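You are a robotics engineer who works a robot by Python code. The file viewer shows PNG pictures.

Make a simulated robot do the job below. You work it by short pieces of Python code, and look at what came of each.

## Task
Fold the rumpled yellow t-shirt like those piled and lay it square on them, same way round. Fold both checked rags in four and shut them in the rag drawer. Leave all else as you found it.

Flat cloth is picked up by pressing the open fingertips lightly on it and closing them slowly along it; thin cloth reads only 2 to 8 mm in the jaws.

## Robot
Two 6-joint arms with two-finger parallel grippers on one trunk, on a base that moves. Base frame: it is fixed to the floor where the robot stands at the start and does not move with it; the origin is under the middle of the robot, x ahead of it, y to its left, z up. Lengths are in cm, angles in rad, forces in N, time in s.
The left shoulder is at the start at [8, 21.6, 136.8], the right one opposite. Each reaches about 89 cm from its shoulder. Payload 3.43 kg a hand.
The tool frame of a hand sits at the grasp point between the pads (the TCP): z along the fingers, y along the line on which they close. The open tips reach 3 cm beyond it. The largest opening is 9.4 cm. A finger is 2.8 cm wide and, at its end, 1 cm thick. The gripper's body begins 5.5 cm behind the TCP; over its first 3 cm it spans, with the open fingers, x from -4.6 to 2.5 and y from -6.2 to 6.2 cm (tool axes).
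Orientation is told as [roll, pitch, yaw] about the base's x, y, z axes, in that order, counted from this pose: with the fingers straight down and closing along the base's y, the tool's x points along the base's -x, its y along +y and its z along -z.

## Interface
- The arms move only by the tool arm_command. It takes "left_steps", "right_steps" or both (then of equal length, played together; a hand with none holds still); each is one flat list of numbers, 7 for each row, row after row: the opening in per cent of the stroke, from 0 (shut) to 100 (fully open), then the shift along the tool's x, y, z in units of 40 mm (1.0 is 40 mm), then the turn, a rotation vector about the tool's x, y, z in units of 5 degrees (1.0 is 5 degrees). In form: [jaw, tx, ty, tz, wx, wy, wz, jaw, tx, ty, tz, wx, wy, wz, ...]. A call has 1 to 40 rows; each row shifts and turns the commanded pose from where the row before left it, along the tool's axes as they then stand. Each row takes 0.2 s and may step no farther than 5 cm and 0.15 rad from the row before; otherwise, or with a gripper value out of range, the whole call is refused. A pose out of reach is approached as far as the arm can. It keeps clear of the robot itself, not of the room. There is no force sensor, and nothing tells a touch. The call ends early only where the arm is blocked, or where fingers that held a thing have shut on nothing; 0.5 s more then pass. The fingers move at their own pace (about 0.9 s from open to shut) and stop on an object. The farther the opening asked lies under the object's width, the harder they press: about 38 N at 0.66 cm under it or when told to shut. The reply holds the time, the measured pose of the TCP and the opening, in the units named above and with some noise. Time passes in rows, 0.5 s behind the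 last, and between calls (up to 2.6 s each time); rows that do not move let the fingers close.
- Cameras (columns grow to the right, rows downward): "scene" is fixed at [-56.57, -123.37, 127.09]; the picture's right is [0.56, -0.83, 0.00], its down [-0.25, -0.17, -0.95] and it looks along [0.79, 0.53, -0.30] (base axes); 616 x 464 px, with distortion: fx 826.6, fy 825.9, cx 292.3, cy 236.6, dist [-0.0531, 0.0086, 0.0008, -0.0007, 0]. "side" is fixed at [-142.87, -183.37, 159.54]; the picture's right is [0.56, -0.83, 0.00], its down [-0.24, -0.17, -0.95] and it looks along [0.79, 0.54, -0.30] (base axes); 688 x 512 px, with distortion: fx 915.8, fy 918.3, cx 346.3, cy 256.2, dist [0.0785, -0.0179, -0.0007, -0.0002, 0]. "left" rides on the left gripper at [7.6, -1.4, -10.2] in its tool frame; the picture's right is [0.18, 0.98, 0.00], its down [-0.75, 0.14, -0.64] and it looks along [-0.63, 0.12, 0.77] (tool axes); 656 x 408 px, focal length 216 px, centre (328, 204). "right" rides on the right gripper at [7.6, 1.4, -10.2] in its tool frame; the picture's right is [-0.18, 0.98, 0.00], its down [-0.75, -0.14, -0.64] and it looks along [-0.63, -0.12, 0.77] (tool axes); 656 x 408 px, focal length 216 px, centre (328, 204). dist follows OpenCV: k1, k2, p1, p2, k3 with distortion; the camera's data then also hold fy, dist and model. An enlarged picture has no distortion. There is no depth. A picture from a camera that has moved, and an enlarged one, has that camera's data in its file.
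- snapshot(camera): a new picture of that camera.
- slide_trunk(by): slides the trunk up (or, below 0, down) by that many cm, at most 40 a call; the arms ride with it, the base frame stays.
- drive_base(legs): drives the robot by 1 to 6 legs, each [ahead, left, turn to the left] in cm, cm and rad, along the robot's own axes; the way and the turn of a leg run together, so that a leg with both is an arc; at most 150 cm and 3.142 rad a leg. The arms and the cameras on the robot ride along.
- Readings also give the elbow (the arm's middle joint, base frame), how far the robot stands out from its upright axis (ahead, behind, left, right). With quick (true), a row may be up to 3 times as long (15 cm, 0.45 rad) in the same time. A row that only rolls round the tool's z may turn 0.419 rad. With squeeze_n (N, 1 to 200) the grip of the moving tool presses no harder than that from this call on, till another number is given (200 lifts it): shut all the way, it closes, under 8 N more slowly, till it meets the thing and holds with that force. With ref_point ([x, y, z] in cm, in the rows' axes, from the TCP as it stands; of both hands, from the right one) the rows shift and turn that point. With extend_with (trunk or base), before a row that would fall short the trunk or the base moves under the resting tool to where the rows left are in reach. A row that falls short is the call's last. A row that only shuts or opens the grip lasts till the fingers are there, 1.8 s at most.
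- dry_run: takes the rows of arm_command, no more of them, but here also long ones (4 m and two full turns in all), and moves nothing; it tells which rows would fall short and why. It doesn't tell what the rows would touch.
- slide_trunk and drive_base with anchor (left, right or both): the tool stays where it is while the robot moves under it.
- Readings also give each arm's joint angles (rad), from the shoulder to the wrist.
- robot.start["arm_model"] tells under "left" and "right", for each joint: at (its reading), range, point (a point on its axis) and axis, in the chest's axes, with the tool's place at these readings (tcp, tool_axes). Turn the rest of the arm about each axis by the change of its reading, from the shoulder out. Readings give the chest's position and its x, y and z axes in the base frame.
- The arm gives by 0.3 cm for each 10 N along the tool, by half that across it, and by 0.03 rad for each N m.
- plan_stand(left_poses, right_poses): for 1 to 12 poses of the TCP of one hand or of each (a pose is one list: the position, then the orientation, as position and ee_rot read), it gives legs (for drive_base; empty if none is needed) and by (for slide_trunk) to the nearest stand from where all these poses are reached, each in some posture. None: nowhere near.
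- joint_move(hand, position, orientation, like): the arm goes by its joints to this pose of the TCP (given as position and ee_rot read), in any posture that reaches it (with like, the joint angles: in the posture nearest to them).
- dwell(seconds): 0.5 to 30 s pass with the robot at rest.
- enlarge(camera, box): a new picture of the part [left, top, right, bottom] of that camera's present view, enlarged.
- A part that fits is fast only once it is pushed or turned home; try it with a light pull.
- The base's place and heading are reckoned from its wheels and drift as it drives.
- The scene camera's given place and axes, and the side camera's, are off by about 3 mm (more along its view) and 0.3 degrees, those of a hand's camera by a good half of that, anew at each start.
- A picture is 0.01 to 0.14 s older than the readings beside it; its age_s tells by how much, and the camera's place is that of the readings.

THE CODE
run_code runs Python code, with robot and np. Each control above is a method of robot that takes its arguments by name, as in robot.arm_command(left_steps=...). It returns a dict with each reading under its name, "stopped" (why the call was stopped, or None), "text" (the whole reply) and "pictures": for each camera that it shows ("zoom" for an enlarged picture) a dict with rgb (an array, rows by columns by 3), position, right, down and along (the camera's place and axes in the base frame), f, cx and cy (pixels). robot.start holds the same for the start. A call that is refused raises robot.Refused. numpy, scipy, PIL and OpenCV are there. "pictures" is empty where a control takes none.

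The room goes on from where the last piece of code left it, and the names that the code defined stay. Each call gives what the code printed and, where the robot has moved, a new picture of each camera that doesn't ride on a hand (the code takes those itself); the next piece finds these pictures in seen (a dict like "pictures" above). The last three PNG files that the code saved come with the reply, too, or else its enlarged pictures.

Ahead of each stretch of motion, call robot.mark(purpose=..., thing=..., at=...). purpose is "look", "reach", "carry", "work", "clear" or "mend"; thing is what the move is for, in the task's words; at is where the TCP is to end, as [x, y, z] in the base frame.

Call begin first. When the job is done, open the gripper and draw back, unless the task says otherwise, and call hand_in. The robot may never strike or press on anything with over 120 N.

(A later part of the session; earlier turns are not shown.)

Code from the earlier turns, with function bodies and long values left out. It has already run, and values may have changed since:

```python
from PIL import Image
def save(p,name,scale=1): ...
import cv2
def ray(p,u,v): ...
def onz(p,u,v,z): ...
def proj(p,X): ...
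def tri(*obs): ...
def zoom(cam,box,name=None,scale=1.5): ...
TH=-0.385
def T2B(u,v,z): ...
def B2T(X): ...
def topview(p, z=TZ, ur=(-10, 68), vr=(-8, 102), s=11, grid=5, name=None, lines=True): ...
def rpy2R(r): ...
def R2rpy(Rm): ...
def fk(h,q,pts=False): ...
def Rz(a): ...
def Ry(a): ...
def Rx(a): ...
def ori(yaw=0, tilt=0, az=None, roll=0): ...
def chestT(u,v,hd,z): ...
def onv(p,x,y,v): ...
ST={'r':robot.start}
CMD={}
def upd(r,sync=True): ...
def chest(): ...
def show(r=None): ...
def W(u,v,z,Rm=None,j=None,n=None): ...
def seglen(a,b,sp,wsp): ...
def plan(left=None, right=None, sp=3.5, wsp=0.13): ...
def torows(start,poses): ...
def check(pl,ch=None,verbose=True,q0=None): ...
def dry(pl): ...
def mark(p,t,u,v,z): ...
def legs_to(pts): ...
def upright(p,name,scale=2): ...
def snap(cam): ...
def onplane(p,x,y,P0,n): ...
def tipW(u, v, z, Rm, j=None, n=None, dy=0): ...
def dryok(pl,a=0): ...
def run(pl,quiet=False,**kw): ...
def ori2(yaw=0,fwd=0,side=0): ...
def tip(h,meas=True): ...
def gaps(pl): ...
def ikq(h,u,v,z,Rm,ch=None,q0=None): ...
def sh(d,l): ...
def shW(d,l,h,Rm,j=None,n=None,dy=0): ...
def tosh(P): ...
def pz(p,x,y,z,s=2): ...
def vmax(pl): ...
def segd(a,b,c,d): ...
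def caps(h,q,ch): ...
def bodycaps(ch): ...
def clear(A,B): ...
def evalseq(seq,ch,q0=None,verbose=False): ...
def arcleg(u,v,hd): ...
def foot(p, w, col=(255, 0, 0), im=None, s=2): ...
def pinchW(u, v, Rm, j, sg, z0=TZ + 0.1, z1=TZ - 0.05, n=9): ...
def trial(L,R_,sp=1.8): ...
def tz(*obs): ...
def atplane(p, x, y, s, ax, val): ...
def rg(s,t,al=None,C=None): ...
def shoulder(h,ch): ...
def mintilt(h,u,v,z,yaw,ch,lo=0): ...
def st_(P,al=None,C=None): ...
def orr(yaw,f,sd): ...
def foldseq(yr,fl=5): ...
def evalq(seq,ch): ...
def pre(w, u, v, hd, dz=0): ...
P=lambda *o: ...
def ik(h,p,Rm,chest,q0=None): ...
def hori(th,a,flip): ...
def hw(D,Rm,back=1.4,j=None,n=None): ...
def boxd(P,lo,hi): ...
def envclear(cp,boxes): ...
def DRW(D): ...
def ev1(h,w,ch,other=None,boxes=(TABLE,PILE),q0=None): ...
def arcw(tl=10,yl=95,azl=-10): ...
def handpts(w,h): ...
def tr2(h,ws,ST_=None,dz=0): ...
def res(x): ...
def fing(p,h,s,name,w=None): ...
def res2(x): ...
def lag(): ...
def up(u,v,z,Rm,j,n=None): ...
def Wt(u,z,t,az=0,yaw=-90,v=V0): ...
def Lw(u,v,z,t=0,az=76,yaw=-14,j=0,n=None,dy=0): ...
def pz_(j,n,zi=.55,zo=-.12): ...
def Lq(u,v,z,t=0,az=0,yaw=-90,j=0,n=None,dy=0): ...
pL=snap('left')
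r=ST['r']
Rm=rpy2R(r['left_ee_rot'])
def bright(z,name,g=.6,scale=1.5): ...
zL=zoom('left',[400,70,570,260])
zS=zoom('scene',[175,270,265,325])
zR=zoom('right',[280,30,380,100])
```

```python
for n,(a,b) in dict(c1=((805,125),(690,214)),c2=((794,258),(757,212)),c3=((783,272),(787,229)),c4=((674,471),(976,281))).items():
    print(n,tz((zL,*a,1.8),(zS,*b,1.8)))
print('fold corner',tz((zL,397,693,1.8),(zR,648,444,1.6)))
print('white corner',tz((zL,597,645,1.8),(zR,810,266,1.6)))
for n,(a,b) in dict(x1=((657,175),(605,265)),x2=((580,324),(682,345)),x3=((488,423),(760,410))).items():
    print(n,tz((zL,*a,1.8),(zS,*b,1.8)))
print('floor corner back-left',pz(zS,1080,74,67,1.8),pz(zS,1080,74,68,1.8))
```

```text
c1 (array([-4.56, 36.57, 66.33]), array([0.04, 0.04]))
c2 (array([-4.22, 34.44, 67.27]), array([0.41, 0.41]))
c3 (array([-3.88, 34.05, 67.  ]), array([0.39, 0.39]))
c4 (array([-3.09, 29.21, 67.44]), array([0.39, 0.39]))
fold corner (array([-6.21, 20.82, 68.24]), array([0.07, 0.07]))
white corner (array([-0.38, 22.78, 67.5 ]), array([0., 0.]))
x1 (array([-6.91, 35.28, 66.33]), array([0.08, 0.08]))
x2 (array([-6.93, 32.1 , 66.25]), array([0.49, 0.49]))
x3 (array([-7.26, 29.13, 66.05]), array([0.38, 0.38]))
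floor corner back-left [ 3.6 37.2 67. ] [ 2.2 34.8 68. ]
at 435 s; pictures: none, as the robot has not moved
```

```python
import linecache,re
ks=sorted([k for k in linecache.cache if re.fullmatch(r'code\d+',k)],key=lambda k:int(k[4:]))
Lr=[Lq(-20.05,30.9,70.6,3,0,-92,j=0,n=1),
    Lq(-20.05,30.9,70.6,3,0,-92,j=20,n=2,dy=-.74),dict(p=None,R=None,j=20,n=2),
    Lq(-19.9,30.9,74.6,4,0,-92,j=20,n=3,dy=-.74),
    Lq(-14,30.2,76,12,0,-91,j=10),
    Lq(-6,29.3,73.5,22,0,-90,j=0)]
pl=plan(left=Lr,sp=2.6)
qR=np.array(ST['r']['right_joint angles']);oc=caps('right',qR,chest());q=np.array(ST['r']['left_joint angles'])
for w in Lr[3:]+[Lq(-3.4,29,67,25,0,-90,dy=-1.),Lq(-3,35,67,25,0,-90,dy=-1.)]:
    P=handpts(w,'left');m=(P[:,2]>76)&(P[:,2]<82)
    print(ev1('left',w,chest(),oc,q0=q),'umax near top',P[m,0].max().round(1) if m.any() else None)
print(tr2('left',[w for w in Lr if w['p'] is not None]+[Lq(-3.4,29,67,25,0,-90,dy=-1.),Lq(-3,35,67,25,0,-90,dy=-1.)]))
mark('clear','red checked rag',*B2T(Lr[-1]['p']))
if check(pl) and run(pl):
    pL=snap('left');pR=snap('right')
    bright(pL,'a_left.png',.7,1.8);bright(zoom('right',[250,0,420,120]),'a_right.png',.7,1.6)
    zS=zoom('scene',[150,255,270,335]);bright(zS,'a_scene.png',.7,1.8)
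```

```text
0.0 [-0.76, 0.03, 1.21, -0.07, -1.25, 0.29] body -2.2 env 19.0 arms 8.0 umax near top None
0.0 [-0.7, 0.02, 1.25, -0.21, -1.32, 0.29] body -1.6 env 16.9 arms 9.6 umax near top None
0.0 [-0.57, 0.08, 1.04, -0.41, -1.2, 0.29] body -0.1 env 10.6 arms 12.2 umax near top -14.9
0.0 [-0.5, 0.41, 0.22, -0.65, -0.77, 0.56] body 5.7 env 5.6 arms 14.9 umax near top -0.5
0.0 [-0.5, 0.07, 0.78, -0.55, -0.95, 0.39] body 0.1 env 5.2 arms 18.0 umax near top -0.1
(True, '')
left 14 rows; bad [] .. [] maxjump 0.08 qmin [-0.77  0.02  0.96 -0.41 -1.32  0.28] qmax [-0.57  0.1   1.25 -0.06 -1.08  0.31] elbow zmin 112.0 umin -13.0
left off cmd by [-0.18  0.13  0.77]
left uvz [-7.31 29.43 77.05] rpy [ 20.5   0.  -90.4] w 0.0 q [-0.56  0.06  0.    1.1  -0.38 -1.23  0.25] elbow [-11.  57. 112.]
right uvz [-32.9   21.84  95.68] rpy [ 39.9  -0.1 -89.8] w 2.74 q [ 0.3  -0.37  0.    2.    0.69 -1.52  0.16] elbow [-51.  53. 113.]
t 438.6 stopped None base [-33.9  60.4] -64.1 chest z 148.25
at 439 s; pictures: scene, side, a_left.png, a_right.png, a_scene.png
```

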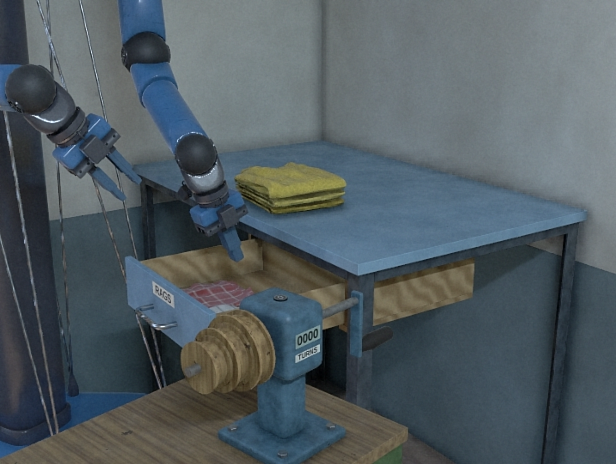

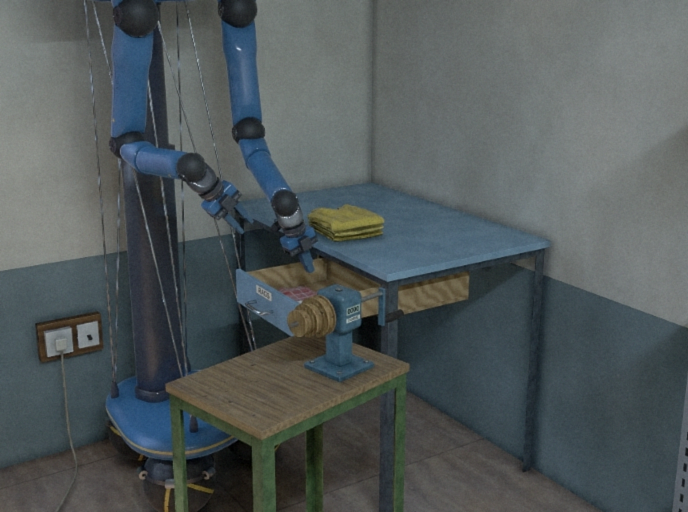

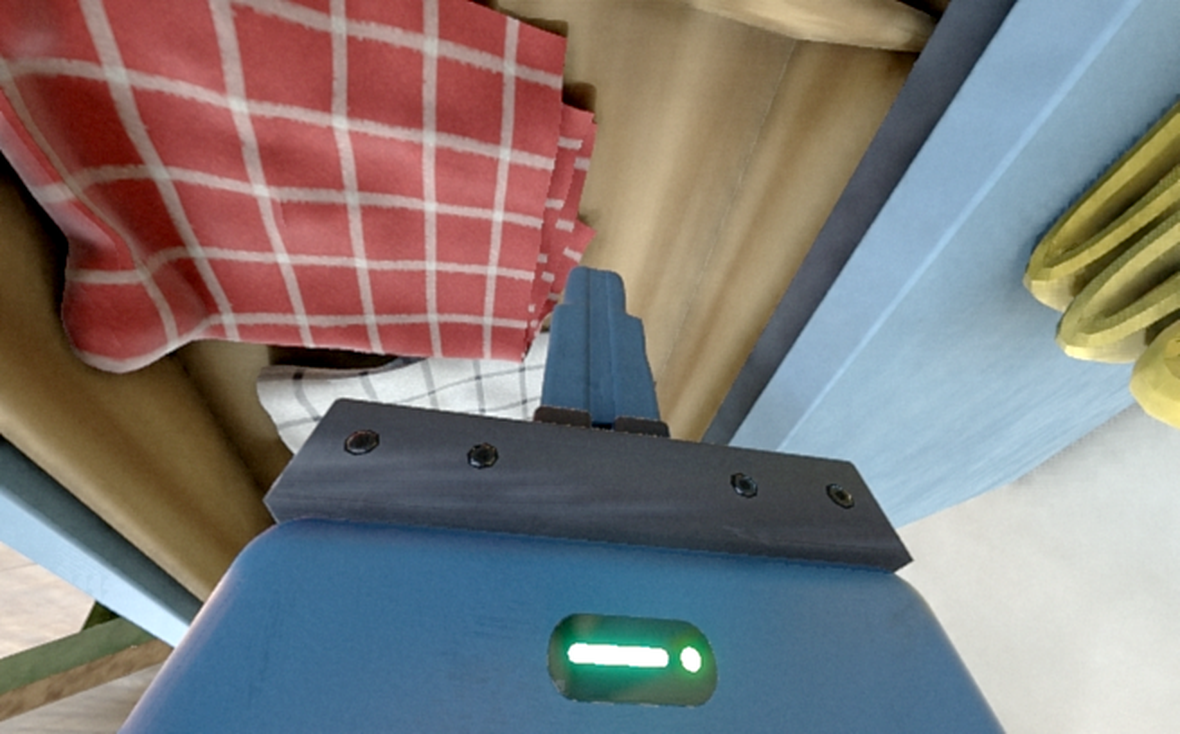

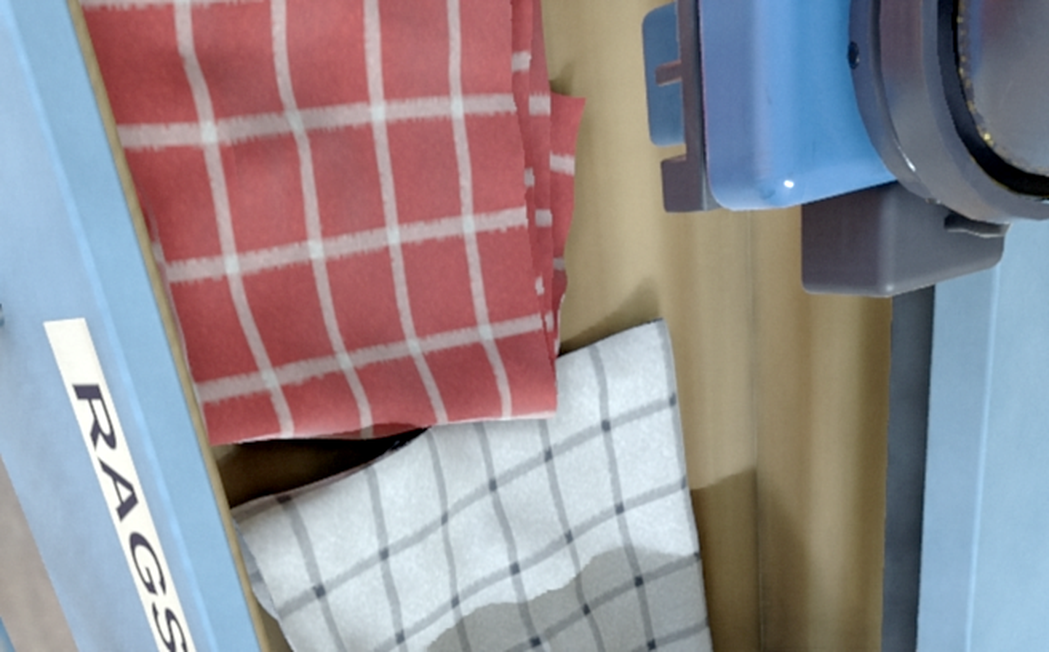

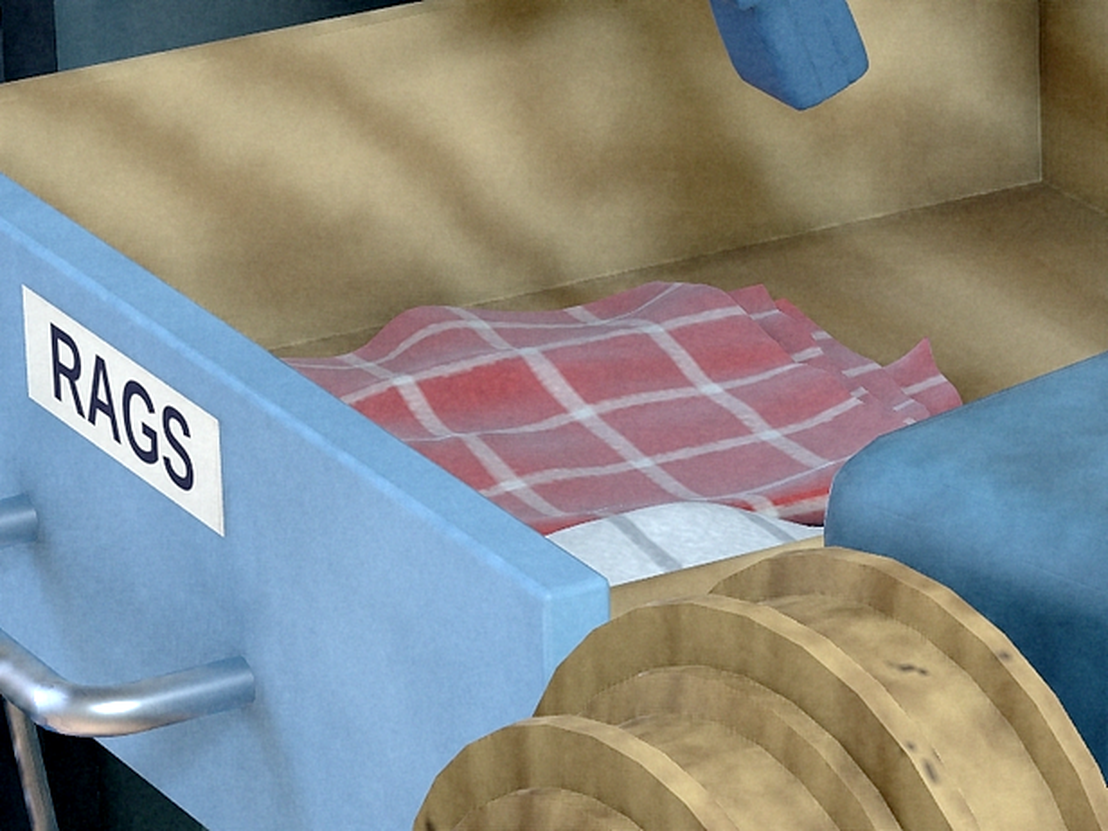

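```python
upd(ST['r'])
zL2=zoom('left',[280,0,380,210]);bright(zL2,'a_left.png',.7,2.2)
zL3=zoom('left',[290,95,370,175]);bright(zL3,'a_left2.png',.7,1.6)
zR2=zoom('right',[310,0,380,70]);bright(zR2,'a_right.png',.7,1.6)
zRa=zoom('right',[250,0,420,120])
print('c4',tz((pL,597,231,1.8),(zRa,585,98,1.6)),tz((pL,597,231,1.8),(zL,674,471,1.8)),tz((zRa,585,98,1.6),(zL,674,471,1.8),(pL,597,231,1.8)))
print('c1',tz((pL,567,38,1.8),(zL,805,125,1.8)),'c2',tz((pL,593,112,1.8),(zL,794,258,1.8)),'c3',tz((pL,597,123,1.8),(zL,783,272,1.8)))
print('cross',tz((pL,577,219,1.8),(zRa,551,94,1.6)))
print('fold corner',tz((pL,521,360,1.8),(zRa,555,414,1.6)))
print('back-left floor corner',tz((pL,797,42,1.8),(zS,1041,181,1.8)))
```

```text
c4 (array([-3.41, 29.58, 67.58]), array([0.05, 0.05])) (array([-3.99, 29.91, 68.68]), array([0.14, 0.14])) (array([-3.69, 29.64, 68.17]), array([0.19, 0.23, 0.2 ]))
c1 (array([-6.56, 36.97, 68.41]), array([0.15, 0.15])) c2 (array([-5.23, 34.88, 68.74]), array([0.15, 0.15])) c3 (array([-4.82, 34.47, 68.37]), array([0.14, 0.14]))
cross (array([-4.38, 29.9 , 67.01]), array([0.09, 0.09]))
fold corner (array([-6.99, 21.33, 68.12]), array([0.16, 0.16]))
back-left floor corner (array([ 5.1 , 38.99, 66.53]), array([0.42, 0.42]))
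at 439 s; pictures: a_left.png, a_left2.png, a_right.png
```

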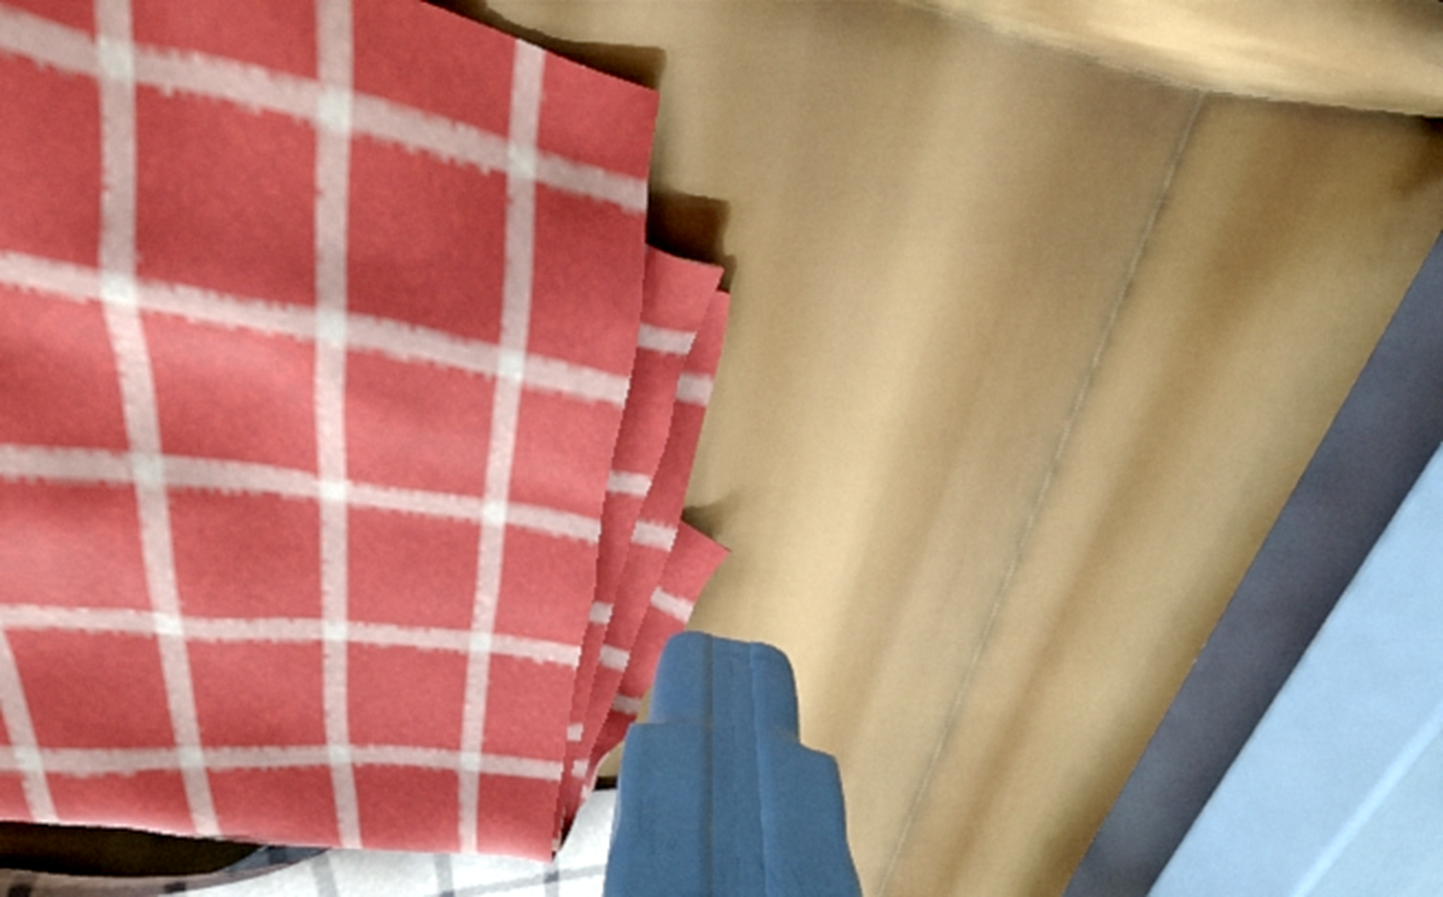

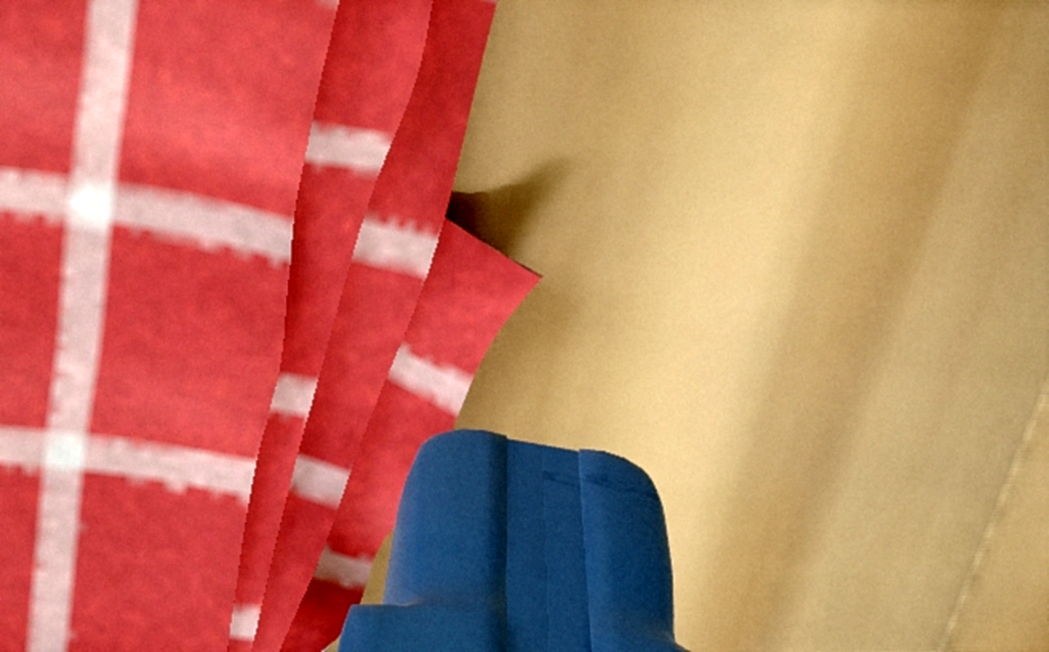

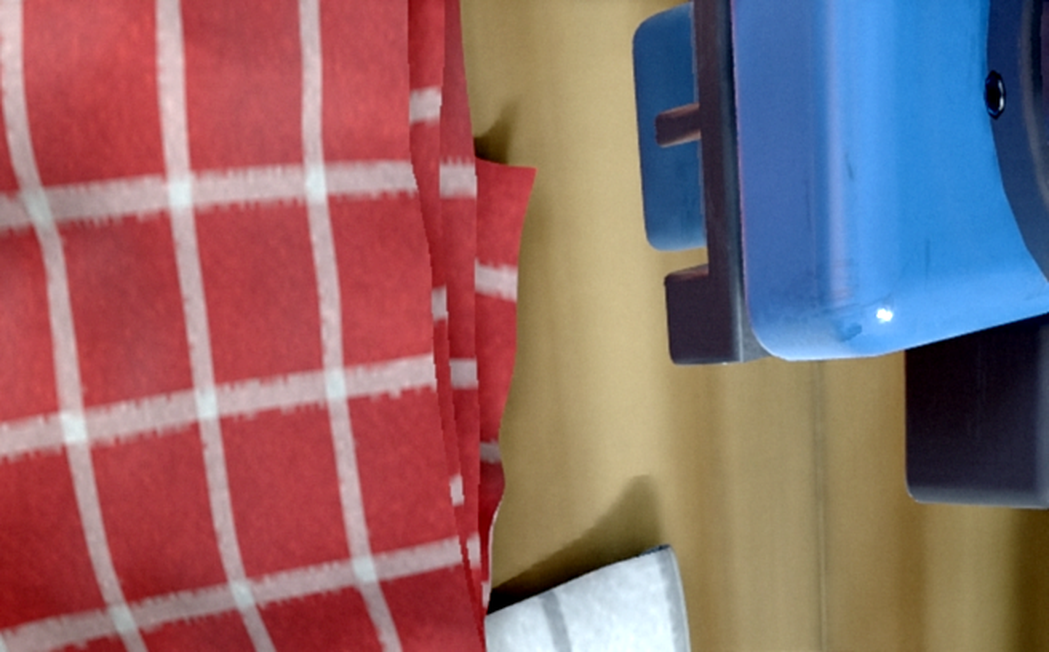

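```python
def rayT(p,x,y,s):
    a=B2T(onz(p,x/s,y/s,60.));o=B2T(p['position']);return o,(a-o)/np.linalg.norm(a-o)
def lineuz(obs):
    A=[];b=[]
    for p,x,y,s in obs:
        o,d=rayT(p,x,y,s);n=np.array([d[2],-d[0]]);n/=np.linalg.norm(n);A.append(n);b.append(n@o[[0,2]])
    A=np.array(A);b=np.array(b);x=np.linalg.lstsq(A,b,rcond=None)[0];return x.round(2),(A@x-b).round(2)
o1=[(zL,1178,260,1.8),(zL,652,732,1.8)];o2=[(zL2,1203,90,2.2),(zL2,885,890,2.2)];o3=[(zR2,818,380,1.6),(zR2,825,650,1.6)]
print(lineuz(o1+o2),lineuz(o2+o3),lineuz(o1+o2+o3))
print('shadow c1',tz((zL,817,90,1.8),(zL2,665,48,2.2)),'shadow c2',tz((zL,808,203,1.8),(zL2,728,200,2.2)))
print('c4',tz((zL3,542,276,1.6),(zR2,535,169,1.6)),'stripe4',tz((zL3,468,393,1.6),(zR2,517,285,1.6)),'stripe3a',tz((zL3,433,257,1.6),(zR2,476,180,1.6)),'stripe3b',tz((zL3,343,488,1.6),(zR2,478,374,1.6)))
print('stripe2a',tz((zL3,386,153,1.6),(zR2,442,103,1.6)),'stripe2b',tz((zL3,312,396,1.6),(zR2,447,302,1.6)))
# fingertip outline in tool axes, on the plane x=+1.4
r=ST['r'];Rm=rpy2R(r['left_ee_rot']);P0=np.array(r['left_position'])
def ontool(p,x,y,s,X=1.4):
    a=onz(p,x/s,y/s,60.);o=Rm.T@(p['position']-P0);d=Rm.T@(a-p['position']);return (o+d*(X-o[0])/d[0]).round(2)
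for q_ in [(385,600),(400,490),(425,440),(460,430),(505,434),(580,450),(625,458),(658,495),(672,600)]: print(q_,ontool(zL3,*q_,1.6))
```

```text
(array([ 5.21, 66.95]), array([ 0.  , -0.  , -0.03,  0.03])) (array([ 5.2 , 66.96]), array([-0.03,  0.03,  0.02, -0.02])) (array([ 5.21, 66.95]), array([ 0.  , -0.  , -0.03,  0.03,  0.02, -0.02]))
shadow c1 (array([-6.38, 37.47, 68.  ]), array([0.16, 0.16])) shadow c2 (array([-4.96, 35.71, 67.99]), array([0.18, 0.18]))
c4 (array([-3.36, 29.55, 67.57]), array([0.02, 0.02])) stripe4 (array([-3.91, 27.91, 67.29]), array([0.04, 0.04])) stripe3a (array([-4.64, 29.59, 67.28]), array([0.03, 0.03])) stripe3b (array([-5.43, 26.74, 67.55]), array([0.06, 0.06]))
stripe2a (array([-5.44, 30.78, 67.46]), array([0.05, 0.05])) stripe2b (array([-5.97, 27.96, 67.53]), array([0.05, 0.05]))
(385, 600) [ 1.4  -1.15  0.35]
(400, 490) [ 1.4  -1.13  1.99]
(425, 440) [ 1.4  -0.97  2.9 ]
(460, 430) [ 1.4  -0.69  3.19]
(505, 434) [ 1.4  -0.31  3.27]
(580, 450) [1.4  0.32 3.21]
(625, 458) [1.4  0.7  3.21]
(658, 495) [1.4  0.95 2.65]
(672, 600) [1.4  0.94 1.01]
at 439 s; pictures: none, as the robot has not moved
```

```python
def cw(u,v,z,yaw,t=28,n=None):
    Rm=ori(yaw,t,yaw+90)
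    return dict(p=T2B(u,v,z)-Rm@np.array([0,-.75,2.97]),R=Rm,j=0,n=n)
W=[cw(-3.6,28.45,69.2,-106),cw(-4.15,28.6,66.95,-106),cw(-3.4,31.6,66.95,-99),cw(-3.0,34.5,66.95,-92)]
c0=chest()
for dz in (0,-7,-14):
    ch=(c0[0]+np.array([0,0,dz]),c0[1]);oc=caps('right',np.array(ST['r']['right_joint angles']),ch)
    print('dz',dz)
    for w in W:
        P=handpts(w,'left');m=(P[:,2]>76)&(P[:,2]<82)
        print(ev1('left',w,ch,oc,q0=np.array(ST['r']['left_joint angles'])),'umax',P[m,0].max().round(1),'low pts vmax',P[P[:,2]<75,1].max().round(1),'zmin',P[:,2].min().round(1),'cam z',P[-2:,2].round(1))
print(tip('left'),tip('right'))
```

```text
dz 0
0.0 [-0.54, 0.15, 0.75, -0.63, -0.9, 0.21] body 0.5 env 6.9 arms 14.5 umax -0.8 low pts vmax 33.3 zmin 74.1 cam z [78.8 80.2]
0.0 [-0.56, 0.27, 0.44, -0.73, -0.77, 0.37] body 1.8 env 7.0 arms 14.6 umax -1.4 low pts vmax 33.8 zmin 71.9 cam z [76.5 77.9]
0.0 [-0.55, 0.18, 0.6, -0.66, -0.86, 0.4] body 0.6 env 6.4 arms 15.9 umax -0.9 low pts vmax 35.7 zmin 71.9 cam z [76.5 77.9]
0.0 [-0.55, 0.11, 0.7, -0.62, -0.94, 0.46] body -0.1 env 6.1 arms 17.0 umax -0.8 low pts vmax 37.4 zmin 71.9 cam z [76.5 77.9]
dz -7
0.0 [-0.54, -0.01, 1.22, -0.53, -1.16, 0.01] body -0.6 env 6.9 arms 14.3 umax -0.8 low pts vmax 33.3 zmin 74.1 cam z [78.8 80.2]
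0.0 [-0.56, 0.02, 1.1, -0.55, -1.1, 0.08] body -0.7 env 7.0 arms 13.7 umax -1.4 low pts vmax 33.8 zmin 71.9 cam z [76.5 77.9]
0.0 [-0.55, -0.03, 1.16, -0.54, -1.16, 0.17] body -0.9 env 6.4 arms 15.0 umax -0.9 low pts vmax 35.7 zmin 71.9 cam z [76.5 77.9]
0.0 [-0.55, -0.08, 1.21, -0.52, -1.21, 0.27] body -0.8 env 6.1 arms 16.2 umax -0.8 low pts vmax 37.4 zmin 71.9 cam z [76.5 77.9]
dz -14
0.0 [-0.54, -0.09, 1.54, -0.49, -1.37, -0.11] body -0.9 env 6.9 arms 15.8 umax -0.8 low pts vmax 33.3 zmin 74.1 cam z [78.8 80.2]
0.0 [-0.56, -0.07, 1.45, -0.5, -1.32, -0.06] body -1.1 env 7.0 arms 15.2 umax -1.4 low pts vmax 33.8 zmin 71.9 cam z [76.5 77.9]
0.0 [-0.55, -0.12, 1.5, -0.5, -1.37, 0.04] body -1.0 env 6.4 arms 16.4 umax -0.9 low pts vmax 35.7 zmin 71.9 cam z [76.5 77.9]
0.0 [-0.55, -0.17, 1.54, -0.49, -1.42, 0.15] body -0.4 env 6.1 arms 17.5 umax -0.8 low pts vmax 37.4 zmin 71.9 cam z [76.5 77.9]
[-6.25640301 29.42336076 74.2402015 ] [-30.97810005  21.8431899   93.37776581]
at 439 s; pictures: none, as the robot has not moved
```

```python
mark('mend','red checked rag',*B2T(W[0]['p']))
r=robot.slide_trunk(by=-14,anchor='left');print(r['stopped']);upd(r);show()
W[0]=cw(-3.75,28.5,68.5,-106)
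pl=plan(left=[W[0]],sp=1.6)
if check(pl) and run(pl):
    pL=snap('left')
    zL3=zoom('left',[280,90,380,190]);im=foot(zL3,dict(W[1],j=0),s=1.6)
    P=np.array([W[1]['p']+W[1]['R']@np.array([x,-.75,2.97]) for x in(-1.4,1.4)]);q=(proj(zL3,P)*1.6).astype(np.int32);cv2.polylines(im,[q],False,(0,255,0),2)
    Image.fromarray(im).save('a_left.png')
    pR=snap('right');bright(pR,'a_right.png',.7,1.6)
    zS=zoom('scene',[200,255,270,320]);bright(zS,'a_scene.png',.7,1.6)
```

```text
None
left uvz [-7.34 29.37 77.11] rpy [ 20.5   0.  -90.4] w 0.0 q [-0.57 -0.06  0.    1.7  -0.36 -1.67  0.08] elbow [-11.  61.  98.]
right uvz [-32.91  21.89  81.71] rpy [ 39.9  -0.1 -89.8] w 2.74 q [ 0.3  -0.37  0.    2.    0.69 -1.52  0.16] elbow [-51.  53.  99.]
t 441.3 stopped None base [-33.9  60.4] -64.1 chest z 134.33
left 4 rows; bad [] .. [] maxjump 0.08 qmin [-0.56 -0.08  1.51 -0.49 -1.59 -0.09] qmax [-0.55 -0.07  1.65 -0.39 -1.35  0.03] elbow zmin 98.0 umin -11.0
left uvz [-4.41 28.68 71.49] rpy [ 2.830e+01  1.000e-01 -1.058e+02] w 0.0 q [-0.55 -0.08  0.    1.5  -0.5  -1.36 -0.09] elbow [-11.  62.  98.]
right uvz [-32.91  21.86  81.68] rpy [ 39.8  -0.1 -89.8] w 2.74 q [ 0.3  -0.37  0.    2.    0.69 -1.52  0.16] elbow [-51.  53.  99.]
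t 442.4 stopped None base [-33.9  60.4] -64.1 chest z 134.33
at 442 s; pictures: scene, side, a_left.png, a_right.png, a_scene.png
```

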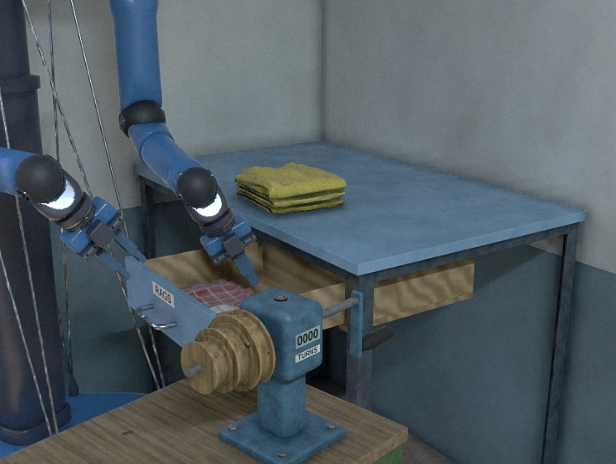

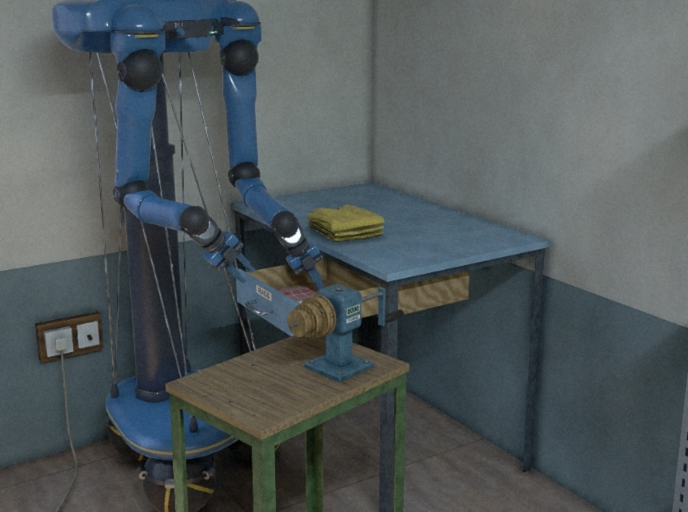

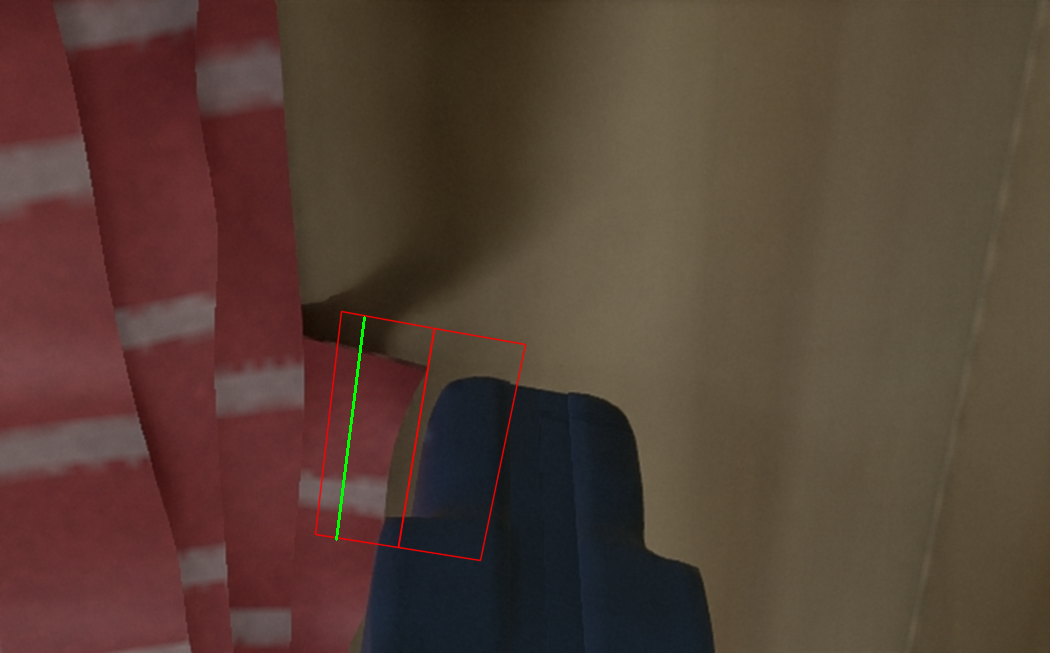

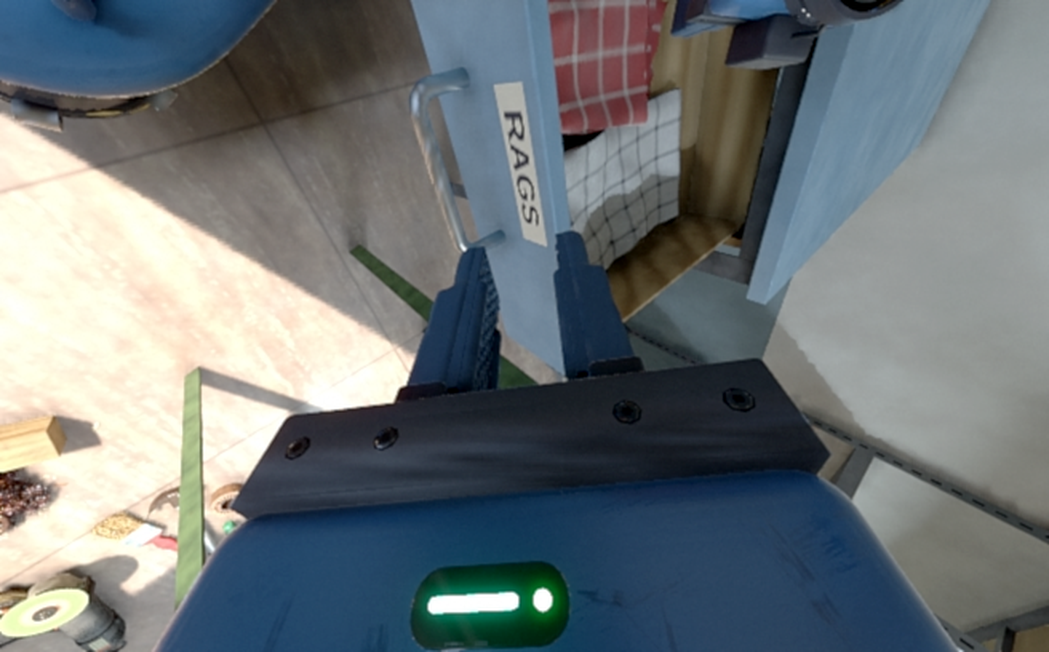

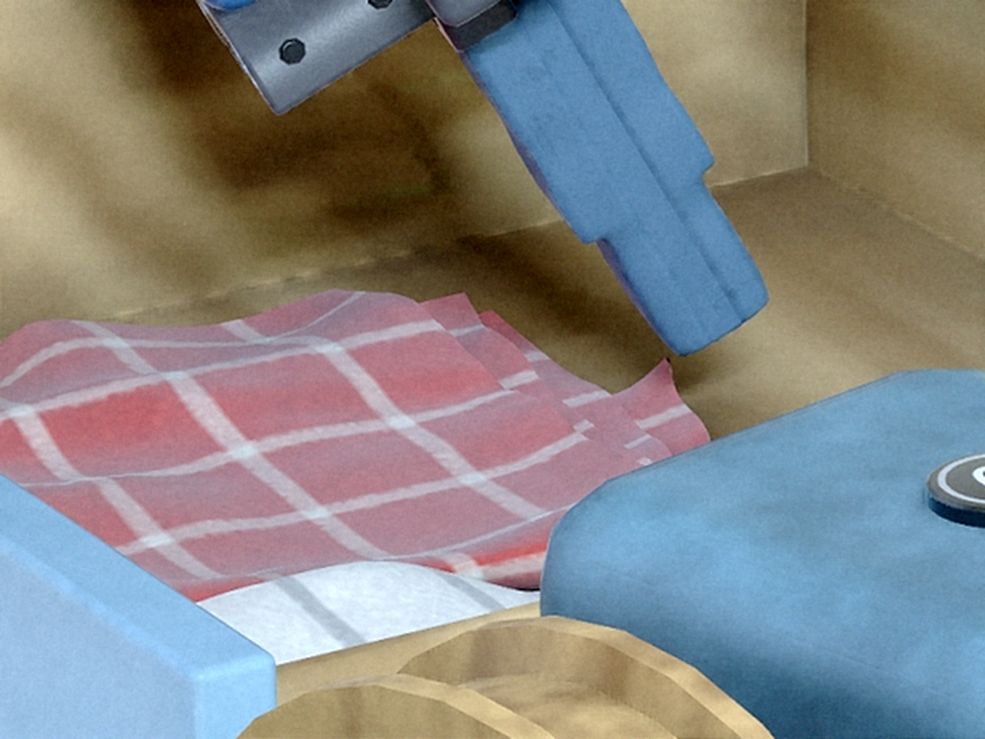

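```python
def offL(): return (Rz(-TH)@(np.array(ST['r']['left_position'])-CMD['left'][0])).round(2)
print('free',offL())
pl=plan(left=[cw(-4.12,28.5,67.8,-106,n=1),cw(-4.12,28.5,66.95,-106,n=2)])
ok=run(pl,quiet=True);o=offL();print('press',o)
z0=zoom('left',[240,0,400,200]);bright(z0,'a0.png',.7,1.6)
if ok and .03<o[2]<.6:
    mark('mend','red checked rag',*B2T(W[2]['p']))
    run(plan(left=[cw(-3.4,31.6,66.95,-99,n=5)]));print(offL())
    pL=snap('left');bright(pL,'a1.png',.7,1.8)
    zS=zoom('scene',[185,255,270,320]);bright(zS,'a2.png',.7,1.6)
```

```text
free [ 0.04 -0.02  0.02]
press [-0.04 -0.04  0.1 ]
left uvz [-4.2  31.65 70.03] rpy [ 28.4  -0.1 -99.1] w 0.0 q [-0.56 -0.12  0.    1.5  -0.51 -1.37  0.05] elbow [-11.  63.  98.]
right uvz [-32.93  21.89  81.67] rpy [ 39.9  -0.1 -89.8] w 2.74 q [ 0.3  -0.37  0.    2.    0.69 -1.52  0.15] elbow [-51.  53.  99.]
t 444.6 stopped None base [-33.9  60.4] -64.1 chest z 134.33
[-0.08 -0.07  0.11]
at 445 s; pictures: scene, side, a0.png, a1.png, a2.png
```

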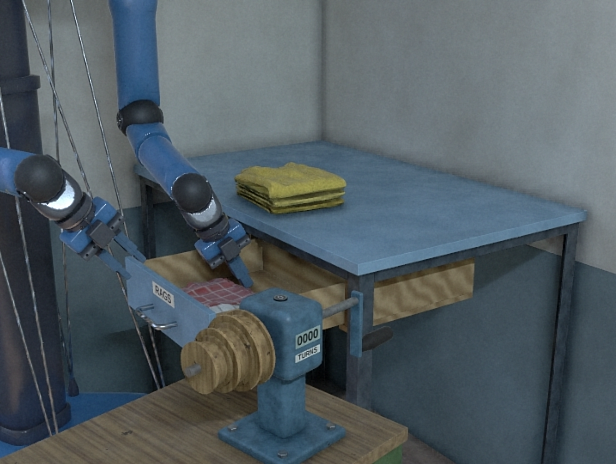

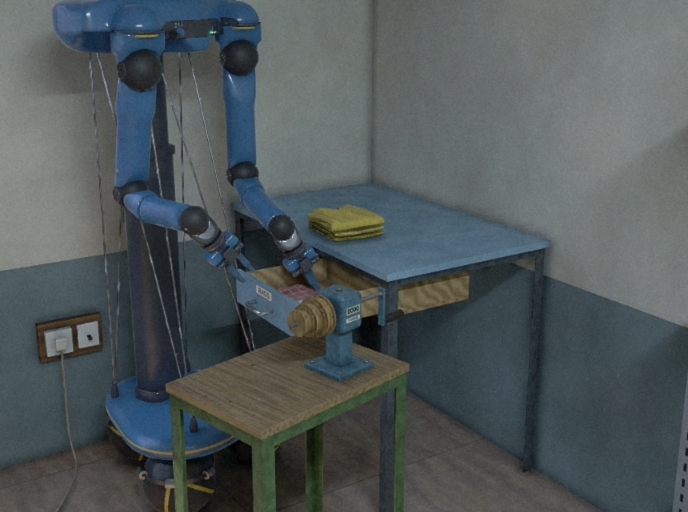

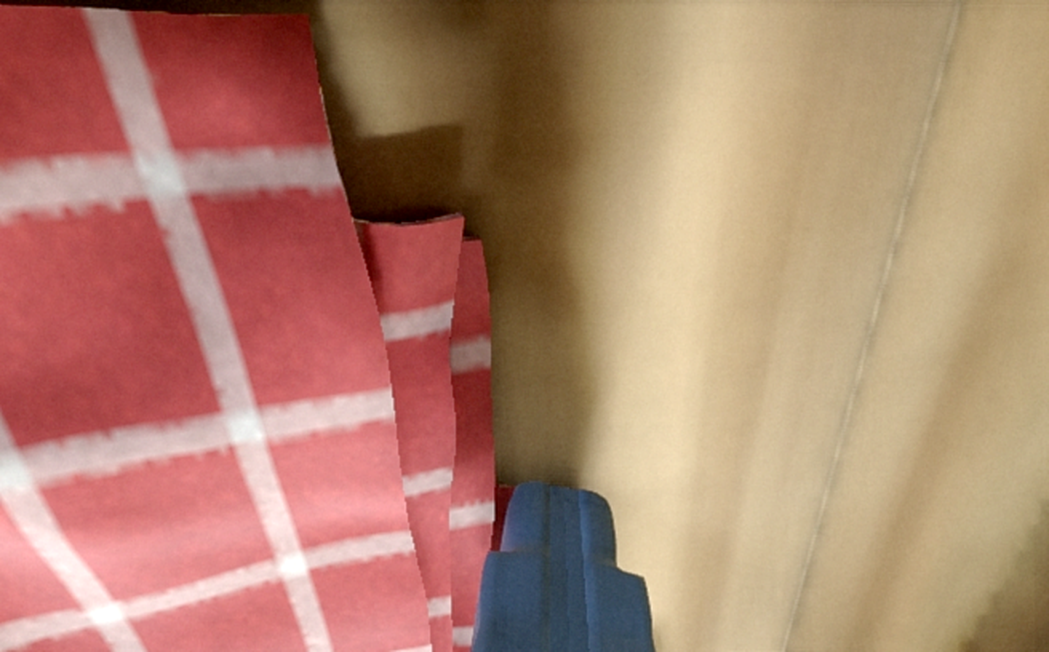

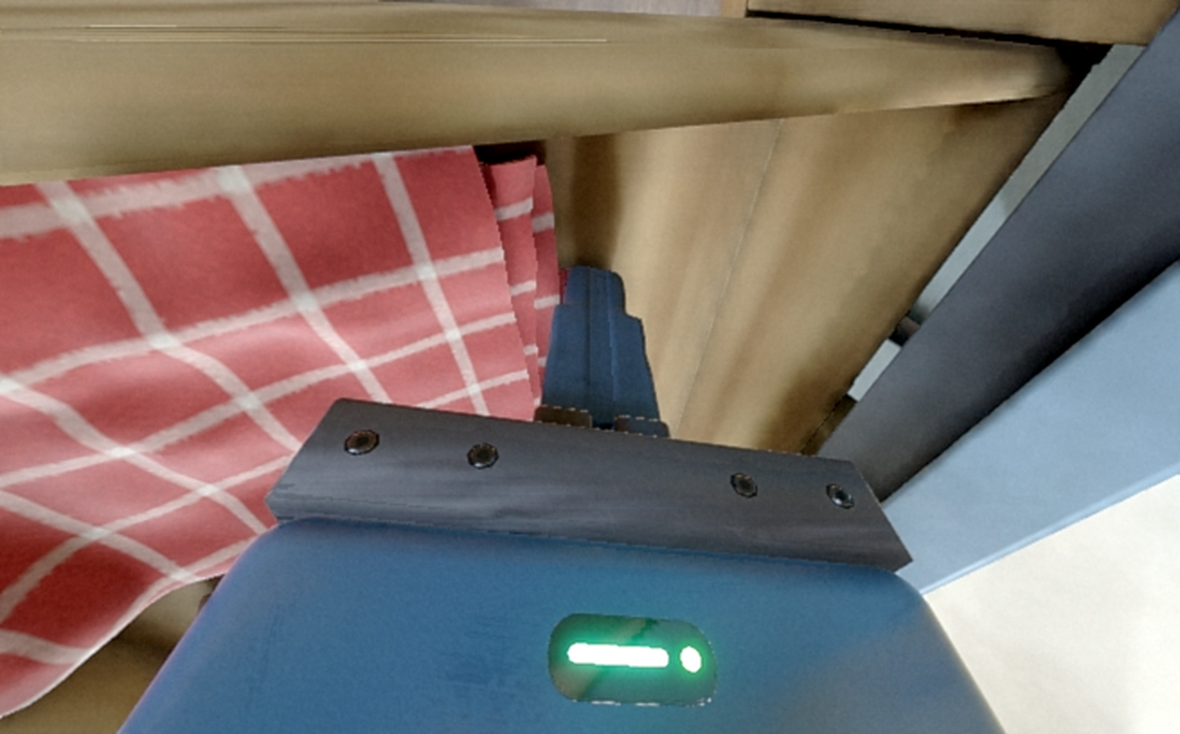

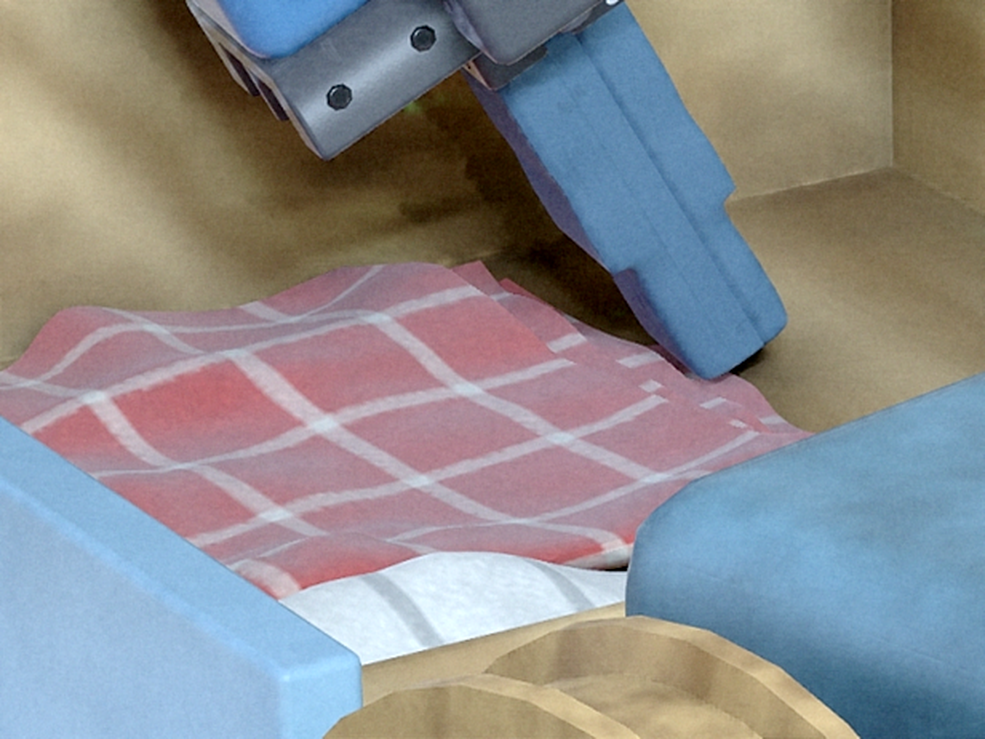

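```python
print('before c1',pz(z0,308,15,67.5,1.6),'c2',pz(z0,462,214,67.7,1.6),'c3',pz(z0,482,240,67.4,1.6),'c4edge',pz(z0,505,487,67.1,1.6))
print('now c2',pz(pL,535,156,67.7,1.8),'c3',pz(pL,546,165,67.4,1.8),'c4edge',pz(pL,565,270,67.1,1.8),'top stripe1',pz(pL,230,178,68,1.8),'stripe2 end',pz(pL,503,257,67.6,1.8),'before stripe2 end',pz(z0,390,402,67.6,1.6))
print(tz((pL,535,156,1.8),(zS,482,261,1.6)),tz((pL,546,165,1.8),(zS,505,280,1.6)),tz((pL,427,269,1.8),(zS,372,317,1.6)))
z1=zoom('left',[240,60,360,230]);bright(z1,'a0.png',.7,1.8)
zR=zoom('right',[335,0,455,100]);bright(zR,'a1.png',.7,1.8)
zD=zoom('side',[270,270,335,315]);bright(zD,'a2.png',.7,1.5)
```

```text
before c1 [-6.2 37.1 67.5] c2 [-4.7 34.9 67.7] c3 [-4.3 34.5 67.4] c4edge [-4.3 30.  67.1]
now c2 [-5.  37.  67.7] c3 [-4.5 36.6 67.4] c4edge [-3.8 33.  67.1] top stripe1 [-11.5  37.3  68. ] stripe2 end [-6.1 34.2 67.6] before stripe2 end [-6.3 32.6 67.6]
(array([-5.09, 36.97, 67.15]), array([0.33, 0.33])) (array([-4.73, 36.64, 66.86]), array([0.41, 0.41])) (array([-8.7 , 34.48, 67.54]), array([0.37, 0.37]))
at 445 s; pictures: a0.png, a1.png, a2.png
```

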